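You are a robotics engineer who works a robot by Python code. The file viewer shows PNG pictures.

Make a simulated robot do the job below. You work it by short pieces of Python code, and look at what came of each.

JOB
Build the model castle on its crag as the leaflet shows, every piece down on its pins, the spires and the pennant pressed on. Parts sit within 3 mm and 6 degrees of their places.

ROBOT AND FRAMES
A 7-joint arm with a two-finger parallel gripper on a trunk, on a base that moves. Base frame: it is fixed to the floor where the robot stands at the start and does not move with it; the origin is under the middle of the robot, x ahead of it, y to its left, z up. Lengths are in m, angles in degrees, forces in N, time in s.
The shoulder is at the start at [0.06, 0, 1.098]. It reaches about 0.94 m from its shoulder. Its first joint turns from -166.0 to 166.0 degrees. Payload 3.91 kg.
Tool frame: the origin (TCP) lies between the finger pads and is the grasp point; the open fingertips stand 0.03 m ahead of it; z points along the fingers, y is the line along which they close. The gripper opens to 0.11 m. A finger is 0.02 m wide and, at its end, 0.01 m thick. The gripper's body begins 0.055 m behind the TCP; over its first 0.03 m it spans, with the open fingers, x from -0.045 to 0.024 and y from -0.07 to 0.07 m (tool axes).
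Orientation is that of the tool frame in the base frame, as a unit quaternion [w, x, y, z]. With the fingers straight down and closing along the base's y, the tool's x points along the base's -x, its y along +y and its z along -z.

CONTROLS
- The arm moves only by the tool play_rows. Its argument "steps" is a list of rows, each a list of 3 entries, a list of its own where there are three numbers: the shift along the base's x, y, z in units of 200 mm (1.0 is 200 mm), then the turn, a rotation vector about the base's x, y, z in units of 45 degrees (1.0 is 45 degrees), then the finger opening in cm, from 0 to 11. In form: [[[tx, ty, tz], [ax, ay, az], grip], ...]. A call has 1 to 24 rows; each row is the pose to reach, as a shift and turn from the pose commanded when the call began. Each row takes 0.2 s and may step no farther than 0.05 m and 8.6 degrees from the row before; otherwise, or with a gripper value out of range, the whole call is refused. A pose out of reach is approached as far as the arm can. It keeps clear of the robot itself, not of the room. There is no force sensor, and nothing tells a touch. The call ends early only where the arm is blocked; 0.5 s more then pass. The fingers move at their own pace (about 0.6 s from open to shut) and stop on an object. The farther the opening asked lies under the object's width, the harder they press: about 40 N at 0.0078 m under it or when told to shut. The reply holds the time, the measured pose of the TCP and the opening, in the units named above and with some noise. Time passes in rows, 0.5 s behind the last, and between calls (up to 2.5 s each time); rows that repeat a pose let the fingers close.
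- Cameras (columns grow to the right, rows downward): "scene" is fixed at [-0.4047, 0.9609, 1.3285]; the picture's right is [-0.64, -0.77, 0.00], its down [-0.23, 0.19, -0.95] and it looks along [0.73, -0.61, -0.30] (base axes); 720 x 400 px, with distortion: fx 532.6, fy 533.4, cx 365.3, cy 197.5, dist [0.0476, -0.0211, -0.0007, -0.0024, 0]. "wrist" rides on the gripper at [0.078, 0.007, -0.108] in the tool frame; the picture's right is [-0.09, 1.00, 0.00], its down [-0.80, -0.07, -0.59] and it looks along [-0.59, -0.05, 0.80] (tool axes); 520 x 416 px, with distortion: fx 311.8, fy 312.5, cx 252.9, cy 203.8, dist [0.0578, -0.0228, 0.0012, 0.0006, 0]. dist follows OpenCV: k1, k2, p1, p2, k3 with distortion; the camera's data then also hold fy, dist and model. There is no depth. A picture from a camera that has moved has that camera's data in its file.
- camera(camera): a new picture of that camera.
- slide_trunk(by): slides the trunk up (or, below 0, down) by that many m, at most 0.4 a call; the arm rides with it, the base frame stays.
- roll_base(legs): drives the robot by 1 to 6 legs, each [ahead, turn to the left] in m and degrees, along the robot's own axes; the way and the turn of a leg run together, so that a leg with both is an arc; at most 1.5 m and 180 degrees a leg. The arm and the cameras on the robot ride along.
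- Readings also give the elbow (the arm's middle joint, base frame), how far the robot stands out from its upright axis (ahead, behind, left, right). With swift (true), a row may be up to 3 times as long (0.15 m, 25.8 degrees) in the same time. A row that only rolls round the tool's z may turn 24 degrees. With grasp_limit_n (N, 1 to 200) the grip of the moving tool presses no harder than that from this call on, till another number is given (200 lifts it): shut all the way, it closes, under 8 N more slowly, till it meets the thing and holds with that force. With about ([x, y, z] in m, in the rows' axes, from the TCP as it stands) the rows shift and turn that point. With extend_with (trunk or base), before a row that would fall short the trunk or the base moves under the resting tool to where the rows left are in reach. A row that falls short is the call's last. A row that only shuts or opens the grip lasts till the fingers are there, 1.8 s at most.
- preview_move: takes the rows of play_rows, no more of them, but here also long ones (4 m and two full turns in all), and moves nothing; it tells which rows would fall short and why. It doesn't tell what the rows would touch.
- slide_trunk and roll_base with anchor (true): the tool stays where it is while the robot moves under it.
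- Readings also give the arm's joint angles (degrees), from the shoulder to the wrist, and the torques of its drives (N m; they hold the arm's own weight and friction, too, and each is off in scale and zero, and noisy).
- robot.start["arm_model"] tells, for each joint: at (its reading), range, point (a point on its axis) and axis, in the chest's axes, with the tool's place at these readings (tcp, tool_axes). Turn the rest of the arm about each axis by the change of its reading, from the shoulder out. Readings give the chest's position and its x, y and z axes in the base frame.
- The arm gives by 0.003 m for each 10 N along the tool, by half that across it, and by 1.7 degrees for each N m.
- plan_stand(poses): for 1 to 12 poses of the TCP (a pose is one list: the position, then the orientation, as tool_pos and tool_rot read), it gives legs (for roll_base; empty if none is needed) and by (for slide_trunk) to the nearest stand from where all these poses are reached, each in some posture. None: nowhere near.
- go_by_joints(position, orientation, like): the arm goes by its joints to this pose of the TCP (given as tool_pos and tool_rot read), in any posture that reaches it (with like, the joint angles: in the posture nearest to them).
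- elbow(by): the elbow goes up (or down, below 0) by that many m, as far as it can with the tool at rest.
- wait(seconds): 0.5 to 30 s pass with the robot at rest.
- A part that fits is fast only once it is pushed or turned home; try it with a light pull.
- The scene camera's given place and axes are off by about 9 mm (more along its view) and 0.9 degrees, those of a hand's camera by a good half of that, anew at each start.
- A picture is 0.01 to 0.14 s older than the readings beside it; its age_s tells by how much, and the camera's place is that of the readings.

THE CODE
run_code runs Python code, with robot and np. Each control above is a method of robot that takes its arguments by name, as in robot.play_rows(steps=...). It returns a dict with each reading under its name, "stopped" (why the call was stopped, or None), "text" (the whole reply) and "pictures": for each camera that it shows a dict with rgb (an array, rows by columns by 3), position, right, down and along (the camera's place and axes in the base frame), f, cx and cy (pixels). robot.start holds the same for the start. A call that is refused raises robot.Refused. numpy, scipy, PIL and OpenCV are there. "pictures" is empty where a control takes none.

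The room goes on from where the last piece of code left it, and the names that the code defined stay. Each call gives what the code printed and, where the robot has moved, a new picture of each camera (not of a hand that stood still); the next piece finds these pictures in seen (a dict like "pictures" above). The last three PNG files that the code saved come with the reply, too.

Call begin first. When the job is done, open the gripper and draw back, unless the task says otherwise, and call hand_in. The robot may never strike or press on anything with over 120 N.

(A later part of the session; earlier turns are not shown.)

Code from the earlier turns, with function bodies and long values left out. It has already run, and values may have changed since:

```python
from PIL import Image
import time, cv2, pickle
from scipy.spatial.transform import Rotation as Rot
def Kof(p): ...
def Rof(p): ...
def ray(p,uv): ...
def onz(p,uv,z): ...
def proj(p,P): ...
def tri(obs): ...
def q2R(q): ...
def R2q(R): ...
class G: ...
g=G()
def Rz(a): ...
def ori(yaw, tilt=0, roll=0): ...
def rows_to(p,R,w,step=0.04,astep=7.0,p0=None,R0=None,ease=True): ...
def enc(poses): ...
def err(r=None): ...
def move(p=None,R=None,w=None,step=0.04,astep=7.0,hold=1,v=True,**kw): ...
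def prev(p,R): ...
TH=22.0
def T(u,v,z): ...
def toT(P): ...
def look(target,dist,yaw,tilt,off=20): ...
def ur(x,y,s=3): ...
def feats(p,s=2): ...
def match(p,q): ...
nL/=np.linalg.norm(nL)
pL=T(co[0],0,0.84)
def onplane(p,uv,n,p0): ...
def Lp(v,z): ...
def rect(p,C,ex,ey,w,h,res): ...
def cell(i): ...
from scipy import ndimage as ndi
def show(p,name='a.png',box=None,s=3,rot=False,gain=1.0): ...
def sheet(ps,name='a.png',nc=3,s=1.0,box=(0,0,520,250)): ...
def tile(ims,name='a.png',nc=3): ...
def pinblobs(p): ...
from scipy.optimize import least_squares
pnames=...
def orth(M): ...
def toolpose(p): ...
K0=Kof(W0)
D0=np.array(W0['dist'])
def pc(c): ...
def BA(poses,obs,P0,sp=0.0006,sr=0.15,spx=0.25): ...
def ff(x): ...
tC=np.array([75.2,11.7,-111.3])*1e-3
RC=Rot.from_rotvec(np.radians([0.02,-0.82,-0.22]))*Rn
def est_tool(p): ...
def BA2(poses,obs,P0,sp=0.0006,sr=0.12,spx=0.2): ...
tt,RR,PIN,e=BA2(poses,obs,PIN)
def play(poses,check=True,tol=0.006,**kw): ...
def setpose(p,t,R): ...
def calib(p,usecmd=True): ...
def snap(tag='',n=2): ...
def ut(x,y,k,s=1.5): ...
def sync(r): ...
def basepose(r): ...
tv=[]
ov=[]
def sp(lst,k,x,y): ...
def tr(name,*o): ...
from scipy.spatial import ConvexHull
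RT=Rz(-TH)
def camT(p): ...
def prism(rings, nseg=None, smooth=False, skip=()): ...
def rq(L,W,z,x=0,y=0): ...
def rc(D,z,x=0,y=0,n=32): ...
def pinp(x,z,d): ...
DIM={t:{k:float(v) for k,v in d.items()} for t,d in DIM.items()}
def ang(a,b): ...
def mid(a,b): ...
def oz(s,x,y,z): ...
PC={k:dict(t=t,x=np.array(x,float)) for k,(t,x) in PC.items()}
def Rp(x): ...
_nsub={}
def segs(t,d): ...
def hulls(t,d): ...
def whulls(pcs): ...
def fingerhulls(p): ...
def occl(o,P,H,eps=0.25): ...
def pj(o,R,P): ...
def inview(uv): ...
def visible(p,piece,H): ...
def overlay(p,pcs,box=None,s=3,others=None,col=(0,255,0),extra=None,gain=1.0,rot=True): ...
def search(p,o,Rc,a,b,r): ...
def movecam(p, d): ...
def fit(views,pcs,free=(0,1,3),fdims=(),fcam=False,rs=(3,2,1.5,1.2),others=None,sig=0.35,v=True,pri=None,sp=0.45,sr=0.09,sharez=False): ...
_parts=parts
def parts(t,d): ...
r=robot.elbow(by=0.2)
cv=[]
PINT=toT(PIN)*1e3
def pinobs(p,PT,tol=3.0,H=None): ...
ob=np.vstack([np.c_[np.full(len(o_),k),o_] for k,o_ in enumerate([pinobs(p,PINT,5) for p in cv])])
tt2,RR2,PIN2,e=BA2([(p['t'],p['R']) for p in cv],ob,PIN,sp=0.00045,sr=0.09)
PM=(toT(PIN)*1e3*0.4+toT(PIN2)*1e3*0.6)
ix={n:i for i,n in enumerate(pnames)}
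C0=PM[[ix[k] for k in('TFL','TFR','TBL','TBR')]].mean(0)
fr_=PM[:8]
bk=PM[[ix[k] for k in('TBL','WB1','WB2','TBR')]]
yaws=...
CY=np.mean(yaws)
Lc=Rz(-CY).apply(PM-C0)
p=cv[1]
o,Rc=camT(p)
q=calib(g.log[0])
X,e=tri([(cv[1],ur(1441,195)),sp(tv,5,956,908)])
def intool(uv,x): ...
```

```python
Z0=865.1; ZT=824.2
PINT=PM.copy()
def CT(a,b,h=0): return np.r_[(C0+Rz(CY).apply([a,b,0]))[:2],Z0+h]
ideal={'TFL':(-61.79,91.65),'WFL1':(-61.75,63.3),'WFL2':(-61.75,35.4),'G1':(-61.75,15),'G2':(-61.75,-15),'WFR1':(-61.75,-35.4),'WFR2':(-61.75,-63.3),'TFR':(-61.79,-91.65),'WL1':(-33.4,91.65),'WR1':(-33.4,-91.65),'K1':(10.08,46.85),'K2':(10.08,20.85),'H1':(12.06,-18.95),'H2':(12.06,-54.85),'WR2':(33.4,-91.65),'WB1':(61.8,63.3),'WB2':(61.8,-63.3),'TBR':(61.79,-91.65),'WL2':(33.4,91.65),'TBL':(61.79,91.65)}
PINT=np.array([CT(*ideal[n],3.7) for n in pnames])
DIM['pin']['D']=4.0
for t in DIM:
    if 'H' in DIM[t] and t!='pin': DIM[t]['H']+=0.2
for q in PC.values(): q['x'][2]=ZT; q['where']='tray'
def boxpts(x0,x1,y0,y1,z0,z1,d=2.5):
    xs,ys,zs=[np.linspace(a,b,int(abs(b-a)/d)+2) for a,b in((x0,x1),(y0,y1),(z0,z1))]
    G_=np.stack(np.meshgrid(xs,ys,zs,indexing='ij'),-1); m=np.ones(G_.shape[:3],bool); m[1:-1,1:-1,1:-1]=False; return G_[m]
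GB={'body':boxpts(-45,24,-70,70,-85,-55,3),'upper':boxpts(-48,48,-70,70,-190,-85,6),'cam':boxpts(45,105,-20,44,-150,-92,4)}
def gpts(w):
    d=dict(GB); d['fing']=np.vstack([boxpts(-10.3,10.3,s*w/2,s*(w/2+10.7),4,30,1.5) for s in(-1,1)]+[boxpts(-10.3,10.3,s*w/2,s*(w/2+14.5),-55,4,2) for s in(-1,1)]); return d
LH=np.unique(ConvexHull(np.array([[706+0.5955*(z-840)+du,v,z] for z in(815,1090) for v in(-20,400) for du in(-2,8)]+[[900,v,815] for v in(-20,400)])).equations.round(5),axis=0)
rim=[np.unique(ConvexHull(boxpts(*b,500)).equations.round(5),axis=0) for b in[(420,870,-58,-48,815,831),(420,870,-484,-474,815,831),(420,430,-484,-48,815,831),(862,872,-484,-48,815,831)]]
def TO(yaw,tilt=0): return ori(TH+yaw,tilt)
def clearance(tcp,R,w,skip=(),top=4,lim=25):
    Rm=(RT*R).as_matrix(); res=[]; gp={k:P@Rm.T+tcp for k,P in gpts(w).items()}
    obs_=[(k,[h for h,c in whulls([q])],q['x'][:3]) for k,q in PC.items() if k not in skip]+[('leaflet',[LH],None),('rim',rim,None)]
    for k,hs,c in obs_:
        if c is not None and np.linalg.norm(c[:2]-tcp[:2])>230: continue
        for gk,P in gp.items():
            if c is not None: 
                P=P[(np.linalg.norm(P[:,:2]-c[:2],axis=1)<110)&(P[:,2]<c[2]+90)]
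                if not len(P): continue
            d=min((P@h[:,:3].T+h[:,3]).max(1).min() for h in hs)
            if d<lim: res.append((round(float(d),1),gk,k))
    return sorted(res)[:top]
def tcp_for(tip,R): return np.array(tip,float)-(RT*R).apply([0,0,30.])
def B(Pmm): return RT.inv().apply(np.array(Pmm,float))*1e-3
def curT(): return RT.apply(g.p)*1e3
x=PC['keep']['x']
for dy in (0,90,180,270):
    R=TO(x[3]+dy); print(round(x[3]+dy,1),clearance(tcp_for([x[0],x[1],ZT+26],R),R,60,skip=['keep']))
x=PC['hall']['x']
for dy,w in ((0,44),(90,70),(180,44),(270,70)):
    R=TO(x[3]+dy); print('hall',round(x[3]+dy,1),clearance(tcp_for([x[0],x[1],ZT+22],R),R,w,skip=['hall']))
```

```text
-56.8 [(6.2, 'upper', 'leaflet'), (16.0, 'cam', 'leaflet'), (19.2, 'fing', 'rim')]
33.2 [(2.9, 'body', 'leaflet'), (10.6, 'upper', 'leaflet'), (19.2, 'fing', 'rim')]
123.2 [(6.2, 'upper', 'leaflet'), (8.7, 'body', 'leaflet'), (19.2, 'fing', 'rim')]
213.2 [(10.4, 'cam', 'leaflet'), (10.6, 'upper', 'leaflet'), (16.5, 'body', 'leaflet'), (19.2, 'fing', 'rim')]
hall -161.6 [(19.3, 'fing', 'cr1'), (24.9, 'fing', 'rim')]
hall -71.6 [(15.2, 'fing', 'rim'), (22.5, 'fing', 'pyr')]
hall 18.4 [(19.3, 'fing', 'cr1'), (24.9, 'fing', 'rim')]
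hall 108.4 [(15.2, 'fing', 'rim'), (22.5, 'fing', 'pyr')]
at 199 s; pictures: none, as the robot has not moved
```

```python
def yawof(R):
    d=(RT*R).apply([-1,0,0]); return np.degrees(np.arctan2(d[1],d[0]))
def goT(P,R=None,w=None,step=0.04,astep=7.0,hold=2,**kw):
    return move(B(P),R,w,step=step,astep=astep,hold=hold,v=False,**kw)
def tT(p): return RT.apply(p['t'])*1e3
def rvT(Ra,Rb): return RT.apply(np.degrees((Ra*Rb.inv()).as_rotvec()))
def near(P,r=170,where=None,skip=()): return [q for k,q in PC.items() if k not in skip and np.linalg.norm(q['x'][:2]-P[:2])<r and (where is None or q['where']==where)]
def loc_tray(p,skip=()):
    qs=near(tT(p),190,'tray',skip); fit([p],qs,free=(),fcam=True,others=near(tT(p),220),rs=(3,2,1.5,1.2),v=False,sp=0.6,sr=0.12)
    return tT(p)
def bbox(p,q,m=18):
    o,Rc=camT(p); a,b,*_=segs(q['t'],DIM[q['t']]); uv=pj(o,Rc,a@Rp(q['x']).T+q['x'][:3]); lo=np.clip(uv.min(0)-m,0,[520,260]); hi=np.clip(uv.max(0)+m,0,[520,260])
    return (int(lo[0]),int(lo[1]),int(hi[0]),int(hi[1]))
def correct(p,tcp,R):
    # returns the command that brings the seen tool pose to (tcp,R)
    return curT()+(tcp-tT(p)), (R*p['R'].inv())*g.R
def travel(P,R,w=None,zs=None):
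    # up, across, down, turning on the way; keeps yaw within the wrist's range by going the way round that avoids 180
    c=curT(); zs=max(c[2],P[2]) if zs is None else zs
    y0=g.yaw if hasattr(g,'yaw') else yawof(g.R); w=g.w if w is None else w
    ps=[];p0,R0=g.p,g.R
    if c[2]<zs-1: ps+=rows_to(B([c[0],c[1],zs]),R0,g.w,0.03,p0=p0,R0=R0); p0=ps[-1][0]
    y0=yawof(g.R); y1=yawof(R); f=lambda y:(y+150)%360-150
    y0,y1=f(y0),f(y1); p1=B([P[0],P[1],zs])
    if abs(y1-y0)>150:
        Rm=TO((y0+y1)/2); ps+=rows_to((p0+p1)/2,Rm,w,0.04,8,p0=p0,R0=R0); p0,R0=ps[-1][:2]
    ps+=rows_to(p1,R,w,0.04,8,p0=p0,R0=R0); ps+=[ps[-1]]
    if P[2]<zs-1: ps+=rows_to(B(P),R,w,0.025,p0=p1,R0=R)
    ps+=[ps[-1]]*2
    return play(ps)
def hover_pick(name,gyaw,tipz,w,off=(0,0),tilt=0,up=None,zs=1010,draw=True):
    q=PC[name]; x=q['x']; R=TO(gyaw,tilt); d=Rp(x)@np.array([off[0],off[1],0.])
    tcp=tcp_for([x[0]+d[0],x[1]+d[1],x[2]+tipz],R); print('clear',clearance(tcp,R,w,skip=[name]))
    up=(DIM[q['t']]['H']+14-tipz) if up is None else up
    travel(tcp+[0,0,up],R,w/10,zs=max(zs,tcp[2]+up))
    p=snap(name); t0=tT(p); loc_tray(p); x0=x.copy(); fit([p],[q],others=near(x,200),rs=(2,1.5,1.2),v=False)
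    print('tool seen-cmd',(tT(p)-curT()).round(2),rvT(p['R'],g.R).round(2),'piece shift',(x-x0).round(2),q['q'],'J',g.last['joint angles'])
    if q['t'] not in('tower','turret','spire','crown','pen'): R=TO(gyaw+x[3]-x0[3],tilt)
    tcp=tcp_for([x[0]+d[0],x[1]+d[1],x[2]+tipz],R)
    g.pick=dict(name=name,tcp=tcp,R=R,w=w,up=up,p=p)
    if draw: Image.fromarray(overlay(p,near(x,120),box=(110,20,400,245),s=3.5,others=near(x,220))).save('a.png')
hover_pick('keep',PC['keep']['x'][3],26,62,up=40)
```

```text
clear [(6.2, 'upper', 'leaflet'), (16.0, 'cam', 'leaflet'), (19.2, 'fing', 'rim'), (24.5, 'fing', 'tur2')]
tool seen-cmd [-1.11  2.01 -0.05] [-0.04  0.11 -0.05] piece shift [-0.03 -0.22  0.   -0.11  0.    0.  ] (66, 0.64) J [7.7, 52.0, 19.8, 77.5, -19.2, 53.8, 73.2]
at 203 s; pictures: scene, wrist, a.png
```

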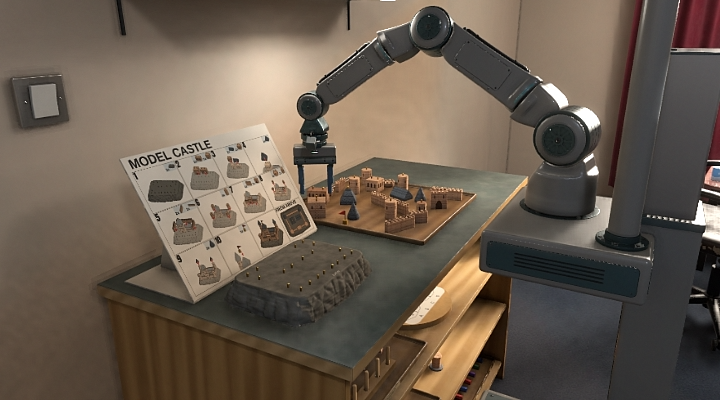

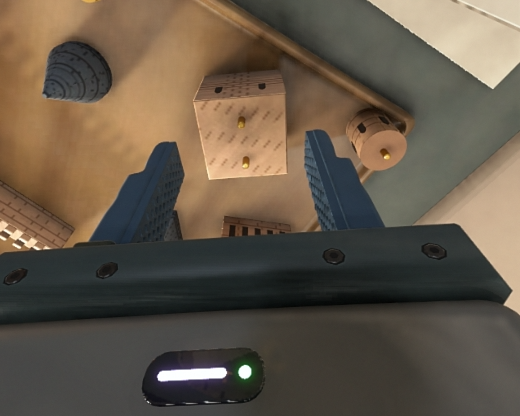

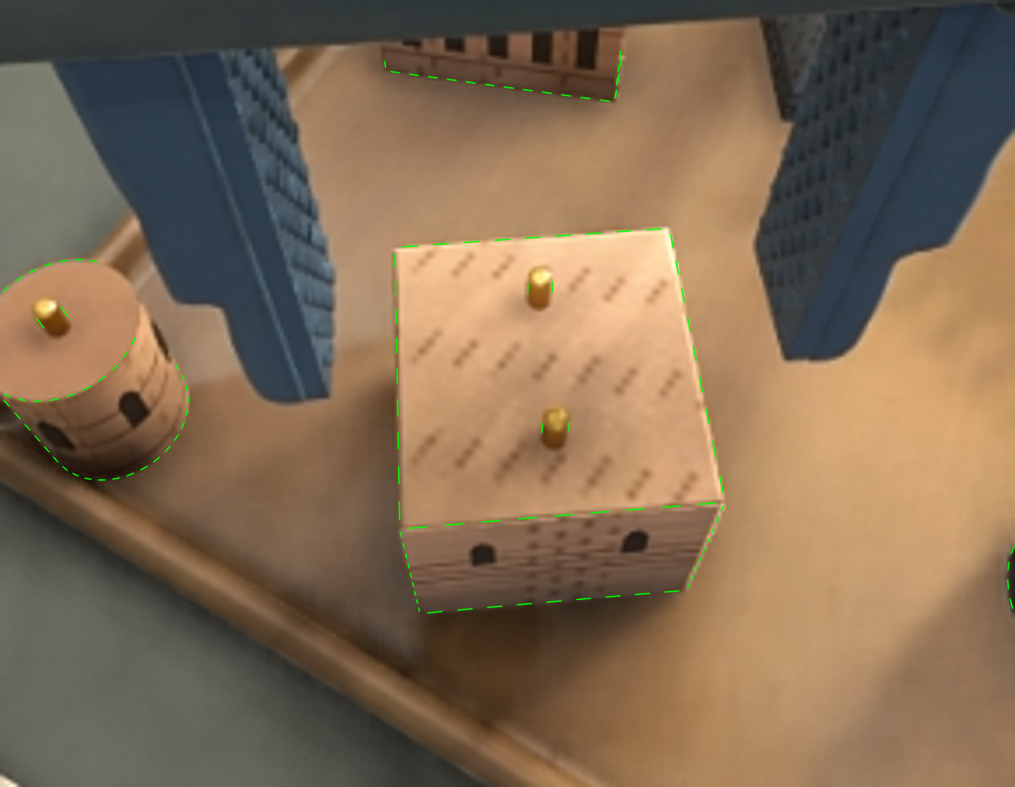

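```python
def descend_pick(iters=2,stop=0):
    k=g.pick; p=k['p']; q=PC[k['name']]
    P,R=correct(p,k['tcp'],k['R'])
    goT(P+[0,0,k['up']],R,hold=1); goT(P+[0,0,max(stop,4)],R,step=0.012,hold=3)
    for it in range(iters+1):
        p=snap(k['name']); loc_tray(p); zt=max(stop,4) if it==0 else stop
        e=tT(p)-k['tcp']-[0,0,zt]; print(' at grasp: off',e.round(2),rvT(p['R'],k['R']).round(2),q['q'])
        if it>0 and (np.abs(e).max()<0.4 or it==iters): break
        P,R=correct(p,k['tcp']+[0,0,stop],k['R']); goT(P,R,step=0.004,hold=3)
    k['p']=p
def inhand(p,q):
    Rt=RT*p['R']; return Rt.inv().apply(q['x'][:3]-tT(p)), Rt.inv()*Rot.from_matrix(Rp(q['x']))
def xfrom(p,h):
    Rt=RT*p['R']; R=Rt*h[1]; zz=R.apply([0,0,1]); ax=np.cross([0,0,1],zz); s=np.linalg.norm(ax); rv=ax/(s+1e-12)*np.arctan2(s,zz[2])
    Ry=Rot.from_rotvec(-rv)*R; d=Ry.apply([1,0,0])
    return np.r_[tT(p)+Rt.apply(h[0]),np.degrees(np.arctan2(d[1],d[0])),np.degrees(rv[:2])]
def hdesc(h):
    zz=h[1].apply([0,0,1]); xx=h[1].apply([1,0,0]); return 'pos %s lean(x,y) %s yaw %.2f'%(h[0].round(2),np.degrees(zz[:2]).round(2),np.degrees(np.arctan2(xx[1],xx[0])))
def fithand(p,h,name,pri=(0.7,0.7,0.4,0.7,0.5,0.5),rs=(2.5,1.8,1.2,1.2)):
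    q=PC[name]; q['x']=xfrom(p,h); fit([p],[q],free=(0,1,2,3,4,5),pri=pri,others=near(q['x'],160),rs=rs,v=False); return inhand(p,q)
def grasp(force=20):
    k=g.pick; q=PC[k['name']]; h0=inhand(k['p'],q); print('before',hdesc(h0))
    r=play([(g.p,g.R,0.0)]*8,grasp_limit_n=force); print('width',r['width'])
    h0[0][1]=0.0; k['h0']=h0; q['where']='hand'; g.force=force
    p=snap('held'); h=fithand(p,h0,k['name']); print('closed',hdesc(h),q['q']); g.h=h; g.name=k['name']; return p
def lift(dz=45):
    q=PC[g.name]; goT(curT()+[0,0,6],step=0.003,hold=0); goT(curT()+[0,0,dz-6],step=0.015,hold=3)
    p=snap('held'); g.h=fithand(p,g.h,g.name); print('lifted',hdesc(g.h),q['q'],'w',p['width']); return p
def ovl(p,name,s=4,m=18,**kw):
    q=PC[name]; return overlay(p,[q],box=bbox(p,q,m),s=s,others=near(q['x'],200),**kw)
def side(ims,name='a.png'):
    H=max(i.shape[0] for i in ims); Image.fromarray(np.hstack([np.pad(i,((0,H-i.shape[0]),(0,4),(0,0))) for i in ims])).save(name)
descend_pick(); p1=grasp(20); i1=ovl(p1,'keep'); p2=lift(); side([i1,ovl(p2,'keep')])
```

```text
at grasp: off [ 1.68 -1.4   0.35] [0.06 0.04 0.1 ] (66, 0.8)
 at grasp: off [-0.22  0.23 -0.49] [0.03 0.   0.09] (67, 0.78)
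 at grasp: off [-0.1   0.31  0.38] [0.03 0.04 0.08] (66, 0.82)
before pos [-0.36 -0.07 56.38] lean(x,y) [ 0.05 -0.02] yaw -179.92
width 0.0476
closed pos [ 0.12 -0.07 56.22] lean(x,y) [-0.08 -0.28] yaw 179.90 (62, 0.74)
lifted pos [ 0.02 -0.07 56.19] lean(x,y) [ 0.01 -0.38] yaw 179.96 (60, 0.82) w 0.0476
at 212 s; pictures: scene, wrist, a.png
```

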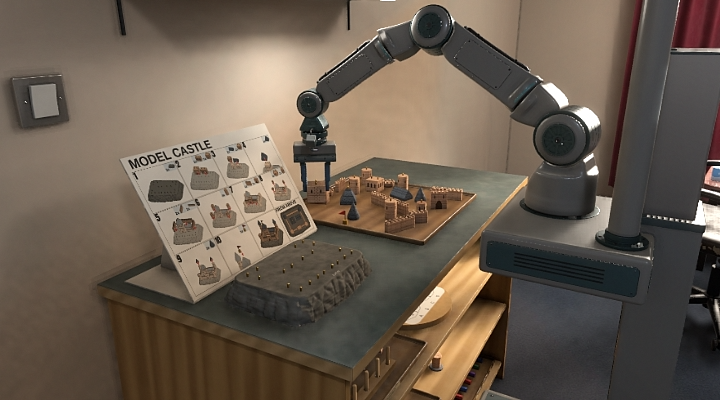

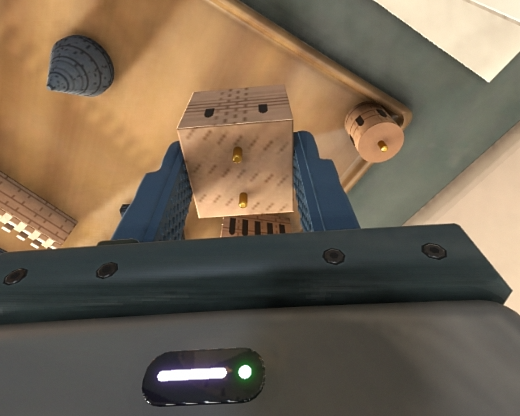

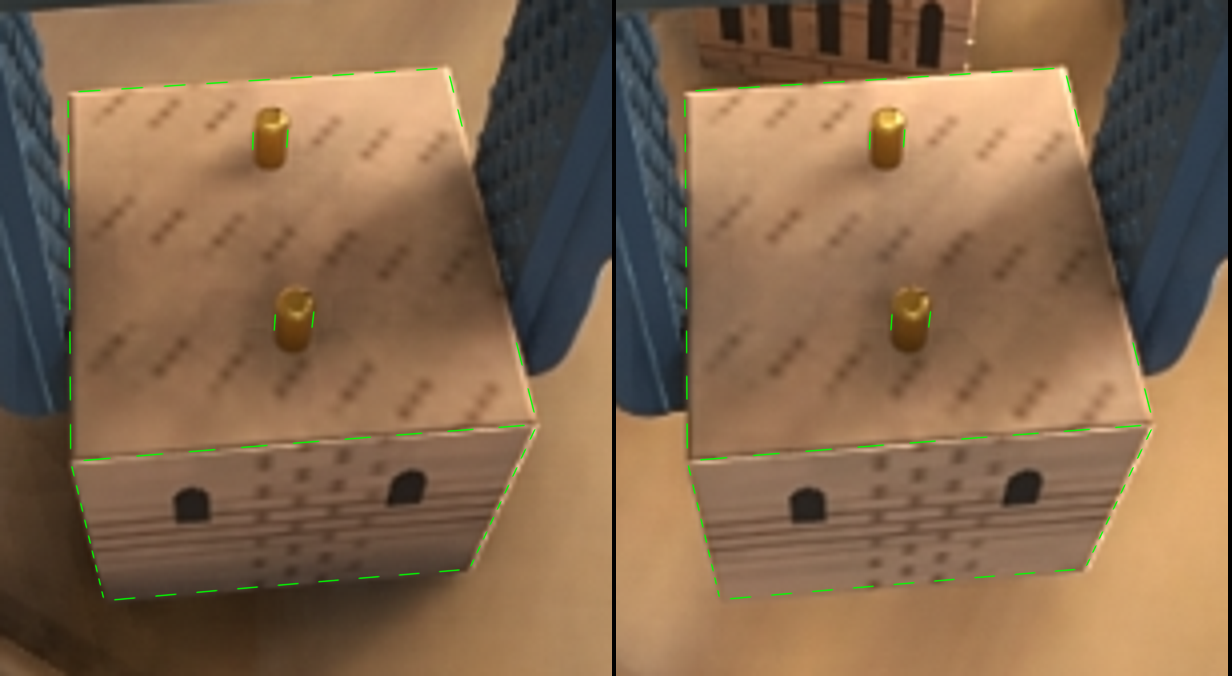

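```python
def loc_crag(p,sp=0.6,sr=0.12,edges=()):
    H=whulls(near(C0,200)); t0,R0=tT(p),RT*p['R']; 
    for tol in (4.5,2.5):
        ob=pinobs(p,PINT,tol,H)
        if len(ob)<2: return len(ob),0
        j=ob[:,0].astype(int)
        def f(d):
            R=Rot.from_rotvec(np.radians(d[3:]))*R0; o=t0+d[:3]+R.apply(tC*1e3)
            return np.r_[(pc((R*RC).inv().apply(PINT[j]-o))-ob[:,1:]).ravel()/0.2,d[:3]/sp,d[3:]/sr]
        s=least_squares(f,np.zeros(6),loss='soft_l1',f_scale=2); d=s.x
        setpose(p,B(t0+d[:3]),RT.inv()*Rot.from_rotvec(np.radians(d[3:]))*R0)
    return len(ob),round(float(np.sqrt(np.mean(s.fun[:-6]**2))*0.2),2)
def tool_for(xt,h):
    Rt=Rot.from_matrix(Rp(xt))*h[1].inv(); return xt[:3]-Rt.apply(h[0]), RT.inv()*Rt
def measure(refit=True):
    k=g.pl; p=snap('place'); q=PC[g.name]; q['x']=xfrom(p,g.h)
    info=k['loc'](p)
    if refit: g.hm=fithand(p,g.h,g.name,pri=(0.4,0.4,0.3,0.4,0.3,0.3),rs=(2,1.5,1.2))
    q['x']=xfrom(p,g.h); e=q['x']-k['xt']; e[3]=(e[3]+180)%360-180; k['p']=p; k['e']=e
    print(' piece-target',e.round(2),'loc',info,'slip',(g.hm[0]-g.h[0]).round(2),q['q'],'tq',g.last['joint torques'][1:6:2])
    return p,e
def servo(dz,iters=3,tol=0.25):
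    k=g.pl
    for it in range(iters):
        P,R=tool_for(k['xt']+[0,0,dz,0,0,0],g.h); P,R=correct(k['p'],P,R); goT(P,R,step=0.004,hold=3); p,e=measure()
        if np.hypot(e[0],e[1])<tol and abs(e[3])<k.get('ytol',0.3) and abs(e[2]-dz)<0.8: break
def hover_place(xt,loc=loc_crag,zs=1030,dz=13,via=True,wopen=None,**kw):
    xt=np.array(xt,float); g.pl=dict(xt=xt,loc=loc,**kw); P,R=tool_for(xt,g.h); w=g.last['width']*1e3
    PC[g.name]['x'][2]+=500; print('yaw',round(yawof(R),1),'clear',clearance(P,R,w+6,skip=[g.name]))
    c=curT()
    if via and c[1]<0: travel(np.array([min(c[0],590),max(c[1],-120) if c[0]<650 else min(c[1],-100),zs]),g.R,zs=zs)
    travel(P+[0,0,dz+6],R,zs=max(zs,P[2]+dz+6)); measure(); servo(dz)
    print('J',g.last['joint angles'])
def scn(p,s=3.5,box=(110,10,400,245)):
    return overlay(p,near(C0,200),box=box,s=s,extra=PINT)
hover_place(np.r_[CT(10.08,33.85),-90+CY,0,0])
Image.fromarray(scn(g.pl['p'])).save('a.png')
```

```text
yaw -89.9 clear []
 piece-target [-0.78 -0.63 19.17  0.37 -0.26 -0.01] loc (6, 0.13) slip [ 0.27 -0.14 -0.09] (62, 0.73) tq [-24.85, -7.56, -0.1]
 piece-target [ 0.25  0.91 12.86 -0.15  0.26  0.22] loc (5, 0.14) slip [ 0.29 -0.15 -0.11] (62, 0.73) tq [-24.81, -7.45, 0.04]
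 piece-target [-0.   -0.49 13.15 -0.14 -0.15  0.  ] loc (5, 0.13) slip [ 0.31 -0.13 -0.13] (62, 0.77) tq [-24.53, -7.55, -0.03]
 piece-target [ 0.31  0.02 12.85 -0.13 -0.14  0.02] loc (5, 0.12) slip [ 0.28 -0.15 -0.11] (62, 0.74) tq [-24.4, -7.79, 0.08]
J [-32.6, 49.2, 19.1, 80.4, -17.6, 53.8, 146.0]
at 220 s; pictures: scene, wrist, a.png
```

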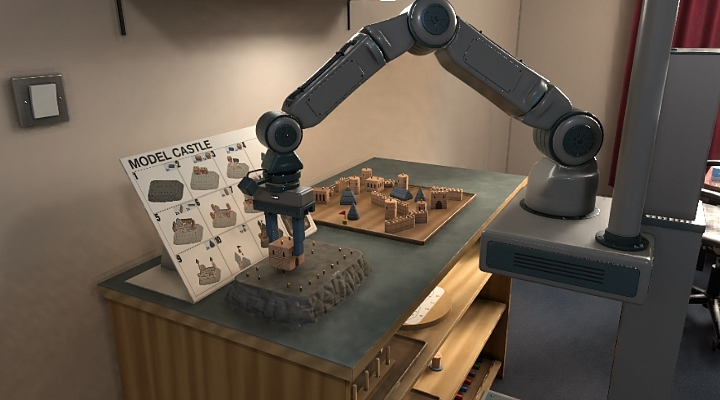

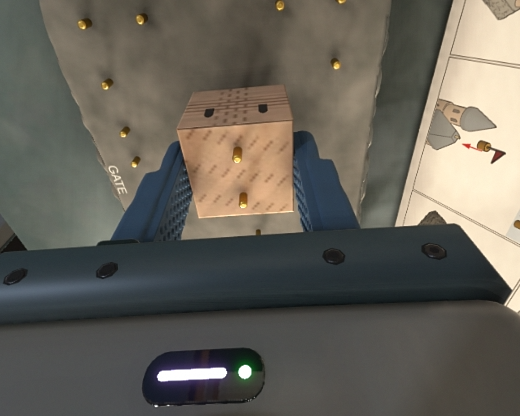

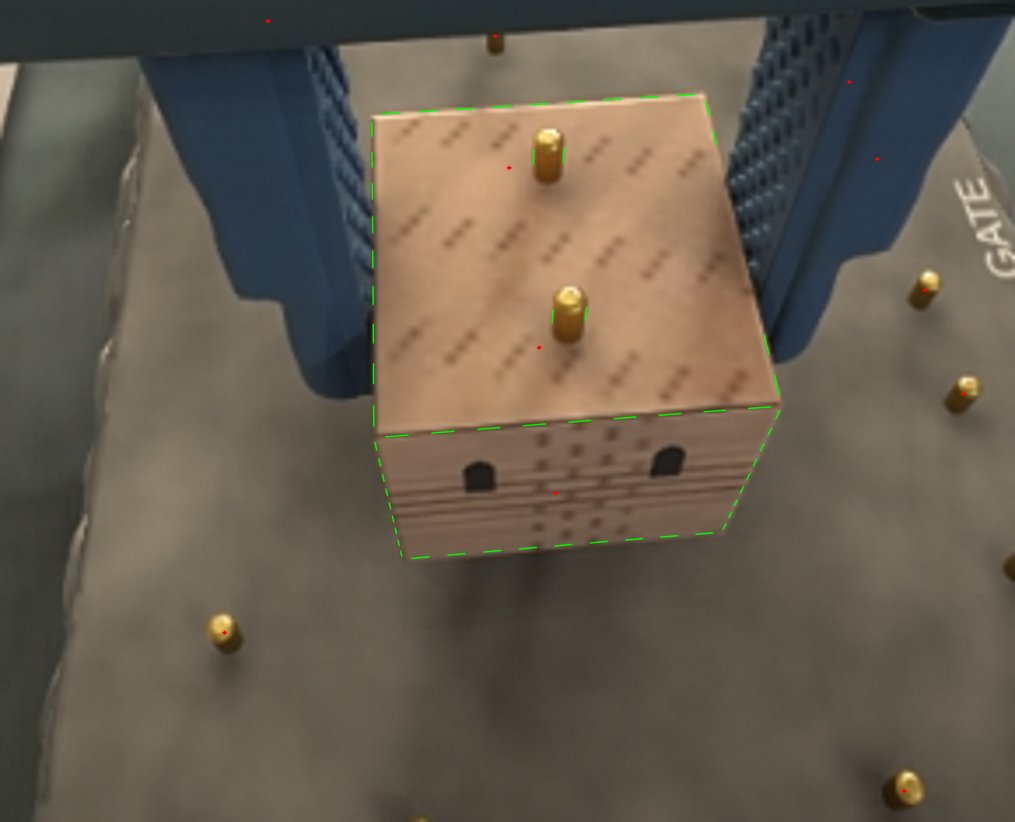

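```python
def step_to(dz,gain=0.7,lat=True,rot=0.3,refit=True):
    k=g.pl; e=k['e']; d=np.array([-e[0]*gain*lat,-e[1]*gain*lat,dz-e[2]]); R=g.R
    if abs(e[3])>k.get('ytol',0.3) and lat and k.get('ytol',0.3)<5 or (lat and np.hypot(e[4],e[5])>0.5):
        rv=-np.array([e[4],e[5],e[3] if k.get('ytol',0.3)<5 else 0])*0.7; dR=Rot.from_rotvec(np.radians(rv)); arm=tT(k['p'])-PC[g.name]['x'][:3]
        d+=dR.apply(arm)-arm; R=RT.inv()*dR*RT*g.R
    goT(curT()+d,R,step=0.002,hold=3); return measure(refit)
def servo(dz,iters=4,tol=0.3):
    for it in range(iters):
        p,e=step_to(dz)
        if np.hypot(e[0],e[1])<tol and abs(e[3])<max(0.35,g.pl.get('ytol',0.3)) and abs(e[2]-dz)<0.8: break
g.h[0][0]+=0.14
measure(); servo(9.5)
step_to(6.0); step_to(3.0,lat=False)
Image.fromarray(scn(g.pl['p'])).save('a.png')
```

```text
piece-target [ 0.31  0.16 12.85 -0.13 -0.15  0.02] loc (5, 0.11) slip [ 0.21 -0.1  -0.17] (62, 0.87) tq [-24.4, -7.79, 0.08]
 piece-target [ 1.11 -0.12  9.   -0.13 -0.12  0.  ] loc (5, 0.11) slip [ 0.19 -0.13 -0.14] (62, 0.84) tq [-24.67, -7.58, -0.01]
 piece-target [ 0.35 -0.32  9.38 -0.13 -0.16  0.01] loc (5, 0.13) slip [ 0.2  -0.12 -0.15] (62, 0.85) tq [-24.42, -7.46, -0.01]
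 piece-target [-0.05  0.84  9.53 -0.13 -0.14  0.02] loc (5, 0.12) slip [ 0.2  -0.11 -0.15] (62, 0.89) tq [-24.69, -7.42, -0.02]
 piece-target [-0.34 -0.35  9.97 -0.14 -0.15  0.02] loc (5, 0.12) slip [ 0.2  -0.12 -0.15] (62, 0.85) tq [-24.49, -7.75, -0.01]
 piece-target [-0.06  0.18  5.85 -0.12 -0.15  0.03] loc (5, 0.14) slip [ 0.2  -0.13 -0.17] (62, 0.87) tq [-25.11, -7.55, -0.02]
 piece-target [-0.41 -0.2   2.91 -0.14 -0.21  0.05] loc (5, 0.14) slip [ 0.17 -0.16 -0.12] (61, 0.84) tq [-24.55, -8.03, -0.22]
at 226 s; pictures: scene, wrist, a.png
```

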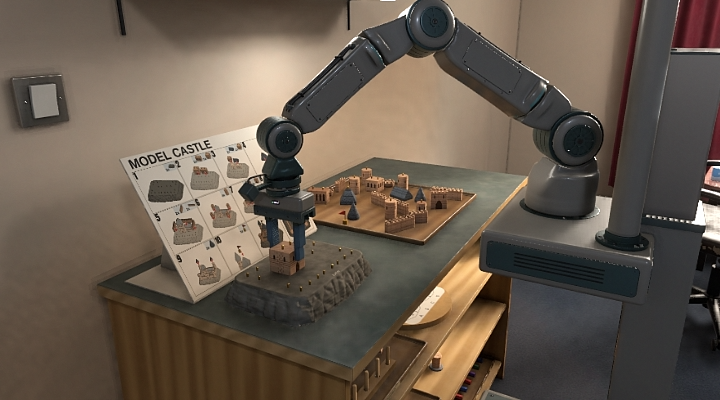

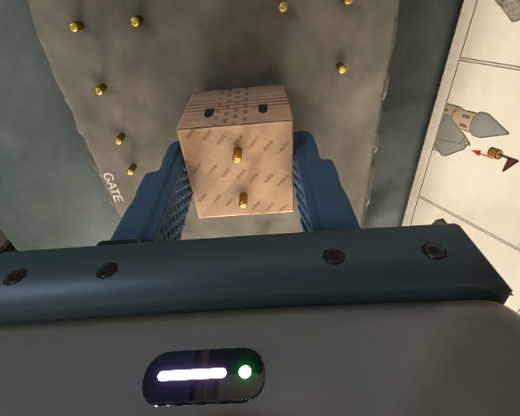

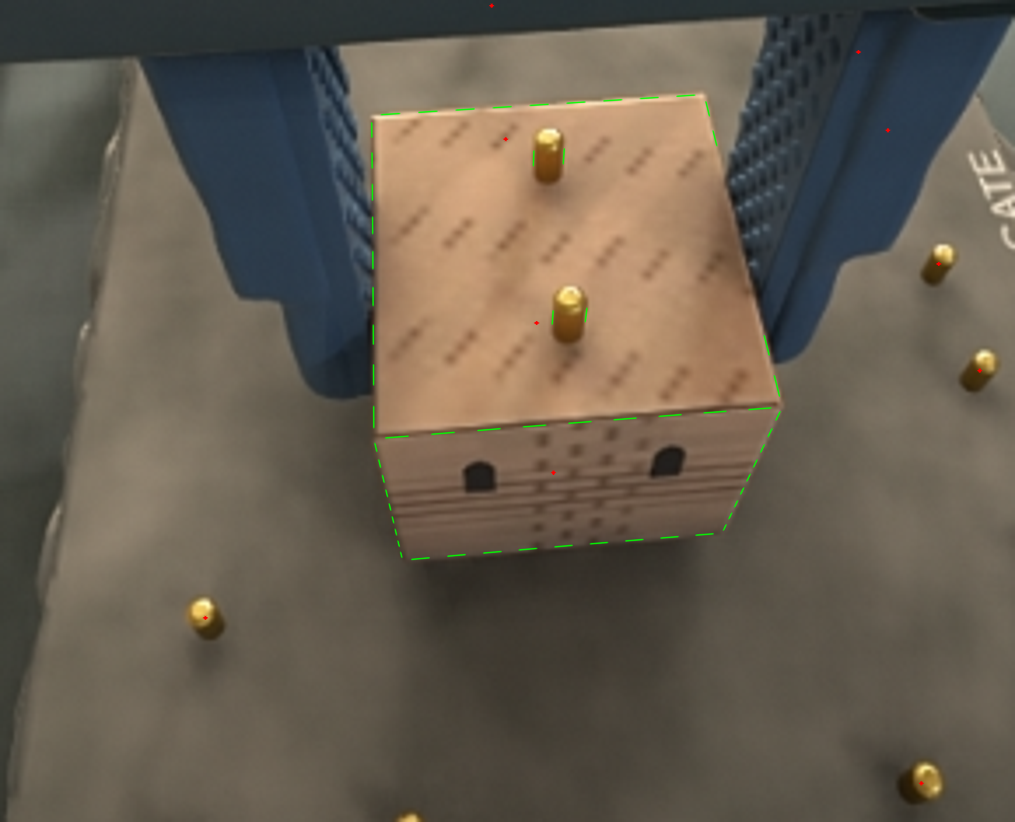

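```python
def release(extra=7,up=40):
    q=PC[g.name]; w=g.last['width']*100+extra/10; g.wrel=w
    play([(g.p,g.R,w)]*4); q['where']='castle'; q['x']=g.pl['xt'].copy()
    goT(curT()+[0,0,up],step=0.012,hold=3)
def check(name,p=None,free=(0,1,2,3),loc=loc_crag):
    p=p or snap('check'); info=loc(p); q=PC[name]; fit([p],[q],free=free,pri=(1.5,1.5,1.5,2,1,1),others=near(C0,200),rs=(3,2,1.5,1.2),v=False)
    e=q['x']-g.pl['xt']; print(name,'placed - target',e.round(2),'sd',q['sd'].round(2),q['q'],'loc',info); return p
step_to(0.3,lat=False); step_to(-1.0,lat=False)
release(); p=check('keep'); Image.fromarray(scn(p)).save('a.png')
```

```text
piece-target [ 0.05 -0.19  0.18 -0.13  0.21 -0.17] loc (5, 0.13) slip [ 0.16 -0.17 -0.11] (62, 0.85) tq [-24.75, -8.32, -0.33]
 piece-target [ 0.04 -0.2  -0.82 -0.13  0.12 -0.18] loc (5, 0.12) slip [ 0.17 -0.16 -0.11] (61, 0.85) tq [-24.29, -8.09, -0.53]
keep placed - target [-0.39 -0.36 -1.28 -0.24  0.    0.  ] sd [0.1  0.2  0.43 0.3 ] (66, 0.8) loc (7, 0.16)
at 232 s; pictures: scene, wrist, a.png
```

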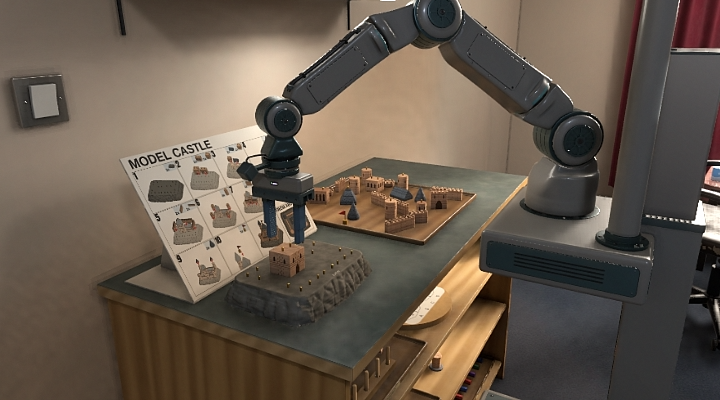

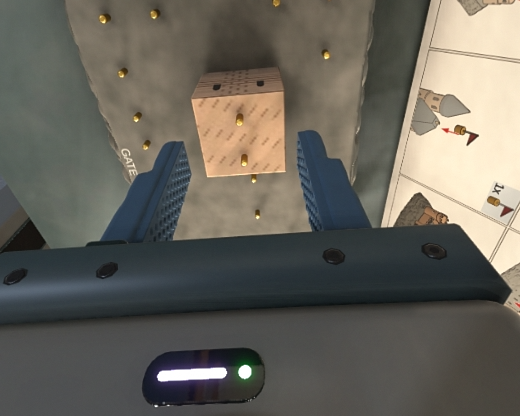

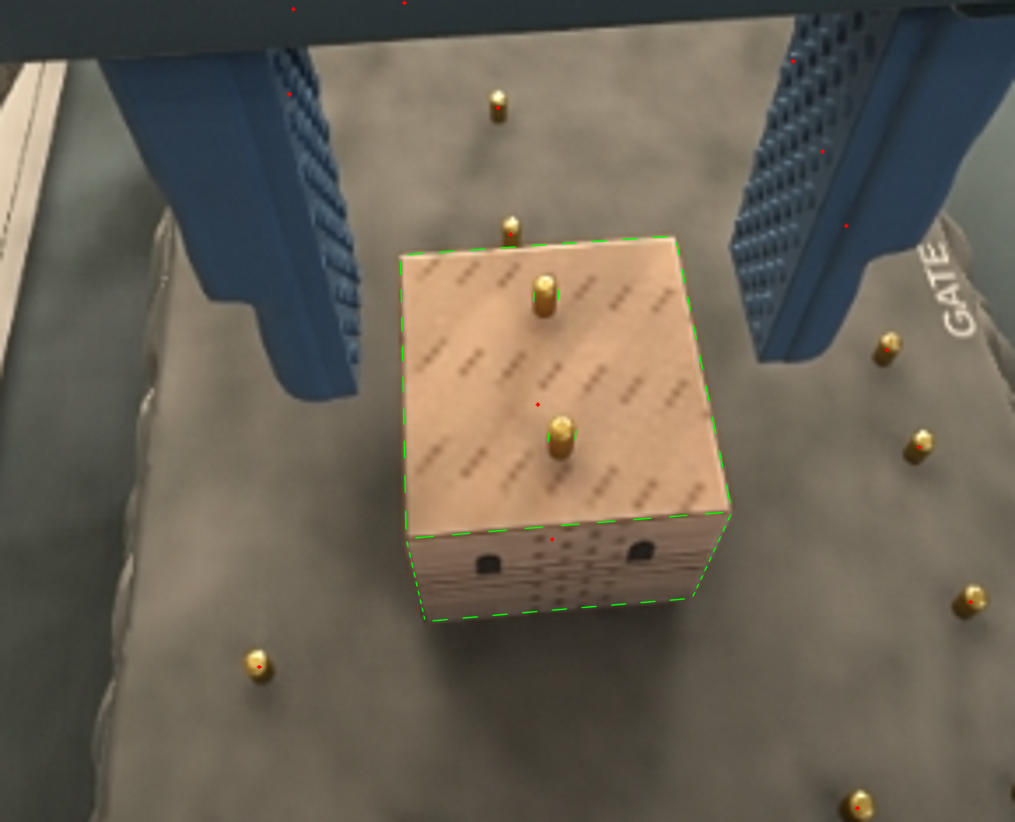

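```python
def lookT(P,ds,yaw,tl,off=20,w=11):
    p,R=look(B(P),ds,TH+yaw,tl,off); P=RT.apply(p)*1e3; cl=clearance(P,R,w*10,lim=12)
    if cl: raise RuntimeError('too near %s'%cl)
    travel(P,R,w,zs=max(P[2],curT()[2])); return snap('look')
goT(curT()+[0,0,60])
vs=[]
for yw,tl in[(-30,20),(30,25),(80,10)]:
    p=lookT(CT(10,30,15),0.24,yw,tl); print(loc_crag(p)); vs.append(p)
q=PC['keep']; fit(vs,[q],free=(0,1,2,3),fdims=[('keep','H')],others=near(C0,200)); print(q['x']-g.pl['xt'],DIM['keep'])
side([ovl(p,'keep',s=3.5) for p in vs])
```

```text
(13, 0.2)
(8, 0.09)
(7, 0.1)
keep [575.08 274.51 865.41 -89.94   0.     0.  ] sd [0.07 0.07 0.2  0.17] n,inl (245, 0.8)
[ 0.0731  0.0215  0.307  -0.0366  0.      0.    ] {'L': np.float64(48.16871646028895), 'W': np.float64(48.13050522396979), 'H': np.float64(45.00841804090139), 'S': np.float64(24.07425059764299)}
at 240 s; pictures: scene, wrist, a.png
```

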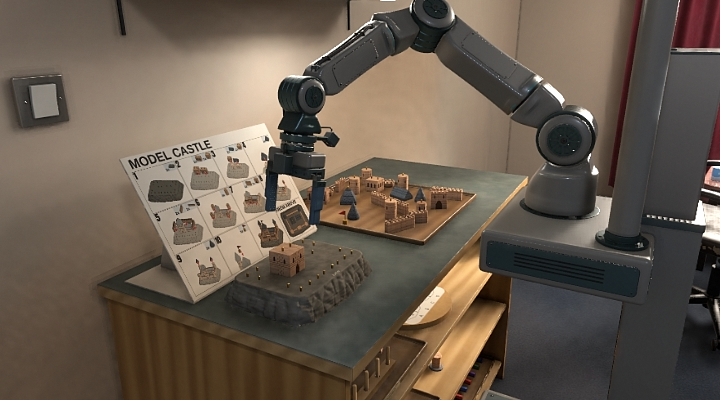

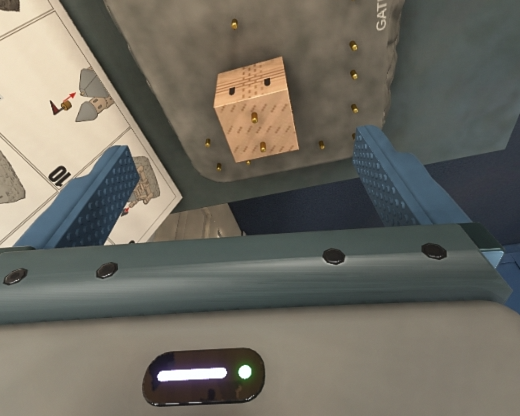

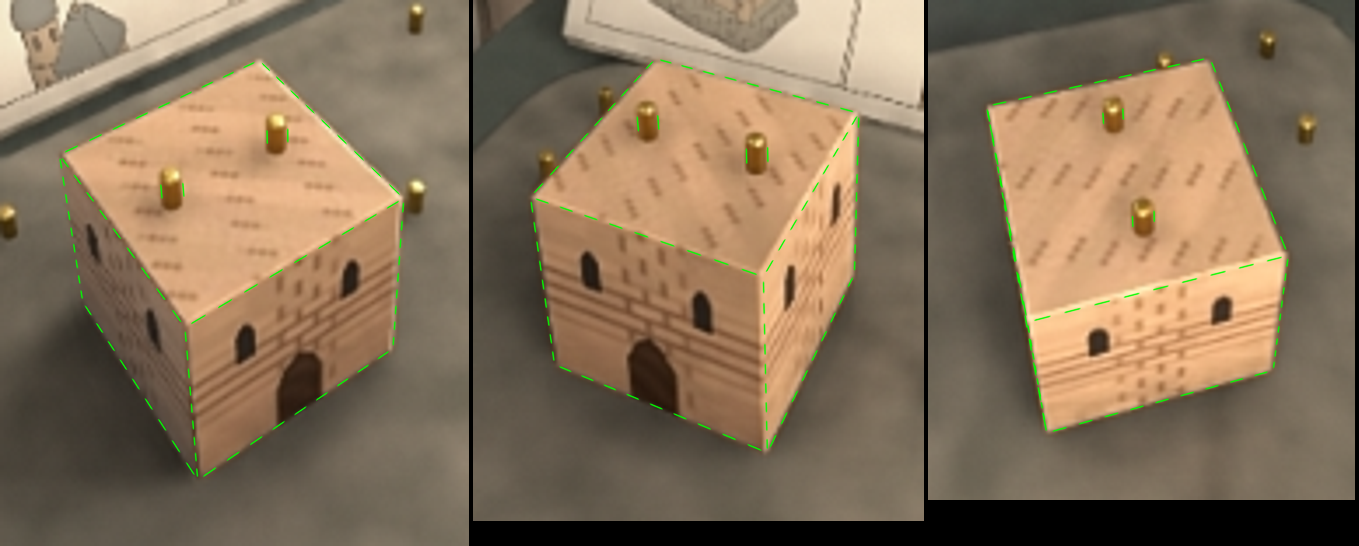

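```python
for t in DIM:
    if 'H' in DIM[t] and t not in('pin','keep'): DIM[t]['H']-=0.2
DIM['keep']['H']=45.3; PC['keep']['x'][2]=Z0
def to_tray(name,gyaw,zs=1060):
    x=PC[name]['x']; c=curT()
    if c[1]>-60: travel(np.array([560,min(x[1],-120) if x[0]>650 else x[1],zs]),TO(gyaw),zs=max(zs,c[2]))
def pick(name,gyaw,tipz,w,force=20,off=(0,0),tilt=0,up=None,dz=45):
    to_tray(name,gyaw); hover_pick(name,gyaw,tipz,w,off=off,tilt=tilt,up=up,draw=False)
    if PC[name]['q'][1]<0.5: raise RuntimeError('poor fit')
    descend_pick(); i0=ovl(g.pick['p'],name,s=3.3); p1=grasp(force); p2=lift(dz); side([i0,ovl(p2,name,s=3.3)])
pick('hall',PC['hall']['x'][3]+180,21,46)
```

```text
clear [(18.3, 'fing', 'cr1'), (24.6, 'fing', 'rim')]
tool seen-cmd [-0.94  0.68  0.64] [-0.19  0.    0.01] piece shift [ 0.42  0.05  0.   -0.25  0.    0.  ] (61, 0.77) J [22.4, 67.2, 41.7, 57.8, -41.6, 67.9, -3.6]
 at grasp: off [ 1.84  0.07 -0.86] [-0.11 -0.02  0.24] (62, 0.74)
 at grasp: off [-0.2  -0.18 -0.02] [ 0.3   0.11 -0.21] (62, 0.77)
before pos [-0.26 -0.17 50.98] lean(x,y) [0.01 0.32] yaw -0.21
width 0.0318
closed pos [ 0.28 -0.54 50.69] lean(x,y) [-0.25  0.35] yaw -0.40 (60, 0.82)
lifted pos [ 0.49 -0.55 50.54] lean(x,y) [-0.39  0.37] yaw -0.50 (59, 0.92) w 0.0318
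at 254 s; pictures: scene, wrist, a.png
```

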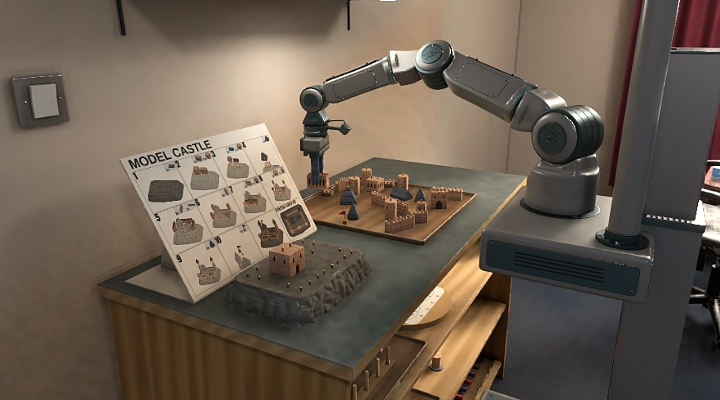

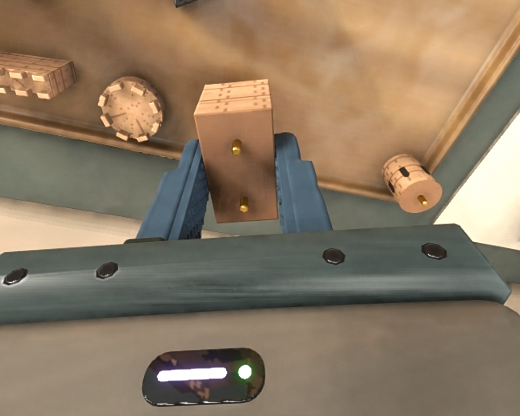

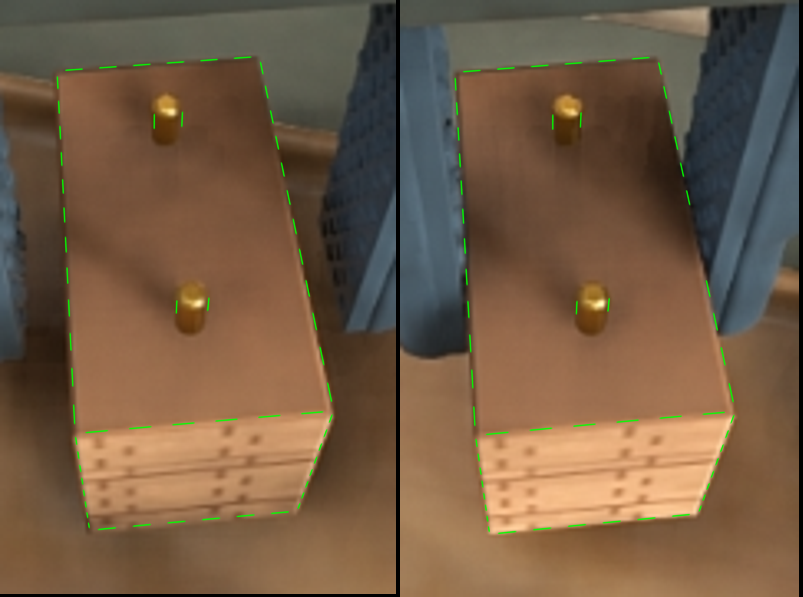

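```python
def square(h,tilt=0):
    # flat faces line up with the pads: drop the small yaw and sideways lean
    Rg=(RT*TO(0,tilt)).inv(); xx=(Rg.inv()*h[1]).apply([1,0,0]); y=np.degrees(np.arctan2(xx[1],xx[0])); return (h[0].copy(),Rg*Rz(np.round(y/90)*90))
def lift(dz=45,flat=True,tilt=0):
    q=PC[g.name]; goT(curT()+[0,0,6],step=0.003,hold=0); goT(curT()+[0,0,dz-6],step=0.015,hold=3); return rehand(flat,tilt)
def rehand(flat=True,tilt=0):
    p=snap('held',n=4); q=PC[g.name]; h0=g.pick['h0']
    if flat: h0=square(h0,tilt)
    hf=fithand(p,h0,g.name,pri=(1,1,0.6,1.0,1.0,1.0)); g.h=fithand(p,h0,g.name,pri=(0.7,0.7,0.2,0.15,0.2,0.2))
    print('held: free',hdesc(hf),'| used',hdesc(g.h),q['q'],'w',p['width']); return p
def elbow_up():
    if abs(g.last['joint angles'][2])>22:
        r=robot.elbow(by=0.2); g.last=r; print('elbow',r['joint angles'],err(r)[0].round(1))
rehand()
travel(np.array([620,-150,1040.]),g.R,zs=1040); elbow_up()
hover_place(np.r_[CT(12.06,-36.9),-90+CY,0,0],dz=10)
Image.fromarray(scn(g.pl['p'],s=3)).save('a.png')
```

```text
held: free pos [ 0.51 -0.51 50.54] lean(x,y) [-0.43  0.32] yaw -0.47 | used pos [ 0.45 -0.37 50.9 ] lean(x,y) [0.08 0.07] yaw -0.10 (58, 0.66) w 0.0318
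elbow [17.7, 23.8, 21.6, 106.1, -10.6, 52.0, -9.4] [-0.8  1.1  1.1]
yaw 90.0 clear []
 piece-target [-0.48  0.28 15.62  0.1  -0.01 -0.03] loc (8, 0.08) slip [ 0.08  0.05 -0.08] (60, 0.9) tq [-22.41, -6.44, 0.11]
 piece-target [ 0.22  0.01 10.6   0.11 -0.04 -0.02] loc (8, 0.08) slip [ 0.07  0.05 -0.08] (62, 0.89) tq [-22.38, -6.53, 0.02]
J [-16.8, 47.0, 32.8, 92.6, -31.2, 49.8, -28.4]
at 264 s; pictures: scene, wrist, a.png
```

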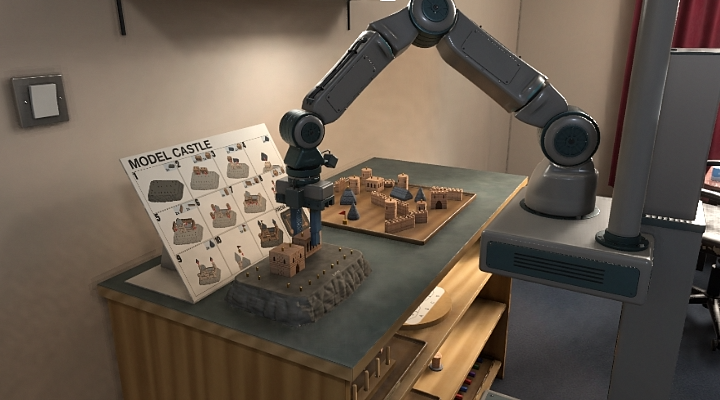

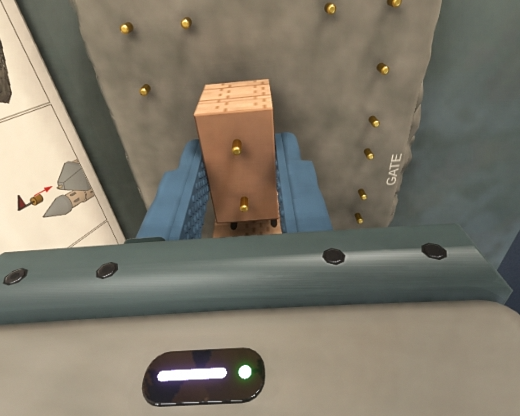

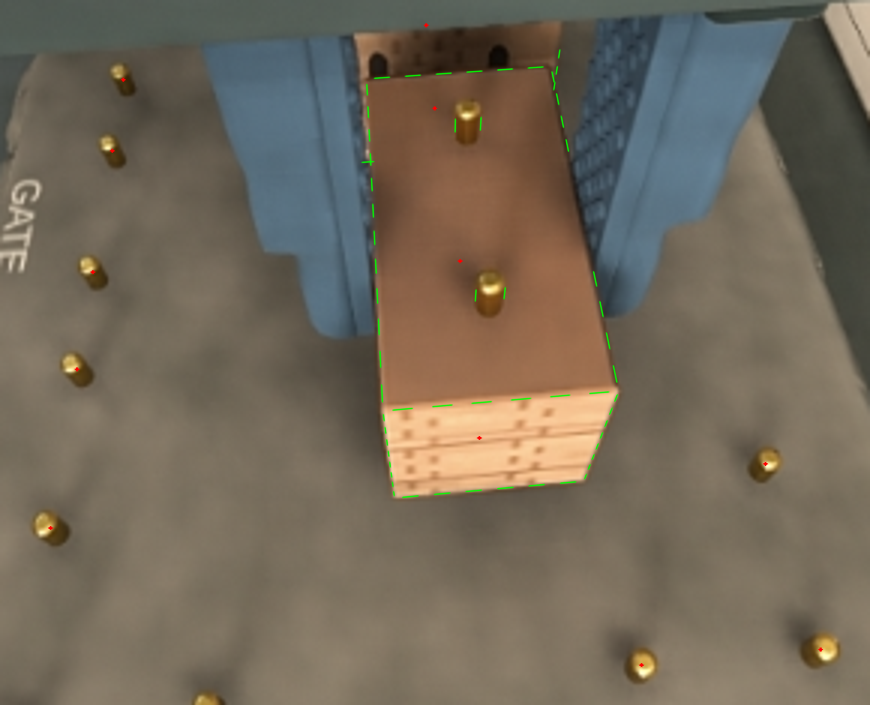

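```python
def insert(levels=(6,3,0.5,-0.8),slipmax=0.9):
    s0=g.hm[0].copy()
    for i,dz in enumerate(levels):
        p,e=step_to(dz,gain=0.7 if i==0 else 0.4,rot=9)
        sl=np.linalg.norm(g.hm[0]-s0)
        if dz>1 and (sl>slipmax or e[2]-dz>1.6):
            Image.fromarray(scn(p,s=3)).save('a.png'); raise RuntimeError('resistance at %s: slip %.2f lag %.2f'%(dz,sl,e[2]-dz))
def check2(name,views=((-25,20),(50,15)),ds=0.25,hz=15,loc=None,draw=True):
    loc=loc or loc_crag; q=PC[name]; vs=[]; goT(np.r_[curT()[:2],max(curT()[2],g.zsafe)])
    for yw,tl in views:
        p=lookT(q['x'][:3]+[0,0,hz],ds,yw,tl); info=loc(p); vs.append(p)
    fit(vs,[q],free=(0,1,2,3),pri=(2,2,2,2,1,1),others=near(C0,200),v=False); e=q['x']-g.pl['xt']
    print(name,'placed - target',e[:4].round(2),'sd',q['sd'].round(2),q['q'],'loc',info); q['xt']=g.pl['xt'].copy()
    if draw: side([ovl(p,name,s=3,m=25) for p in vs])
    return vs
g.zsafe=1000
insert(); release(); vs=check2('hall')
```

```text
piece-target [ 0.58  0.62  5.94  0.09 -0.03 -0.06] loc (8, 0.06) slip [ 0.07  0.05 -0.13] (61, 0.92) tq [-21.79, -6.73, -0.11]
 piece-target [ 0.25  0.25  2.93  0.09 -0.04 -0.04] loc (8, 0.06) slip [ 0.06  0.06 -0.11] (61, 0.92) tq [-22.6, -6.71, -0.11]
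 piece-target [-0.23  0.27  0.37  0.12 -0.05 -0.  ] loc (8, 0.09) slip [ 0.05  0.07 -0.08] (61, 0.87) tq [-21.81, -6.93, 0.05]
 piece-target [-0.15  0.31 -0.55  0.12 -0.05 -0.01] loc (8, 0.09) slip [ 0.05  0.08 -0.04] (61, 0.87) tq [-21.62, -6.12, -0.1]
hall placed - target [-0.58 -0.05  0.82  0.37] sd [0.12 0.09 0.21 0.25] (154, 0.73) loc (9, 0.05)
at 279 s; pictures: scene, wrist, a.png
```

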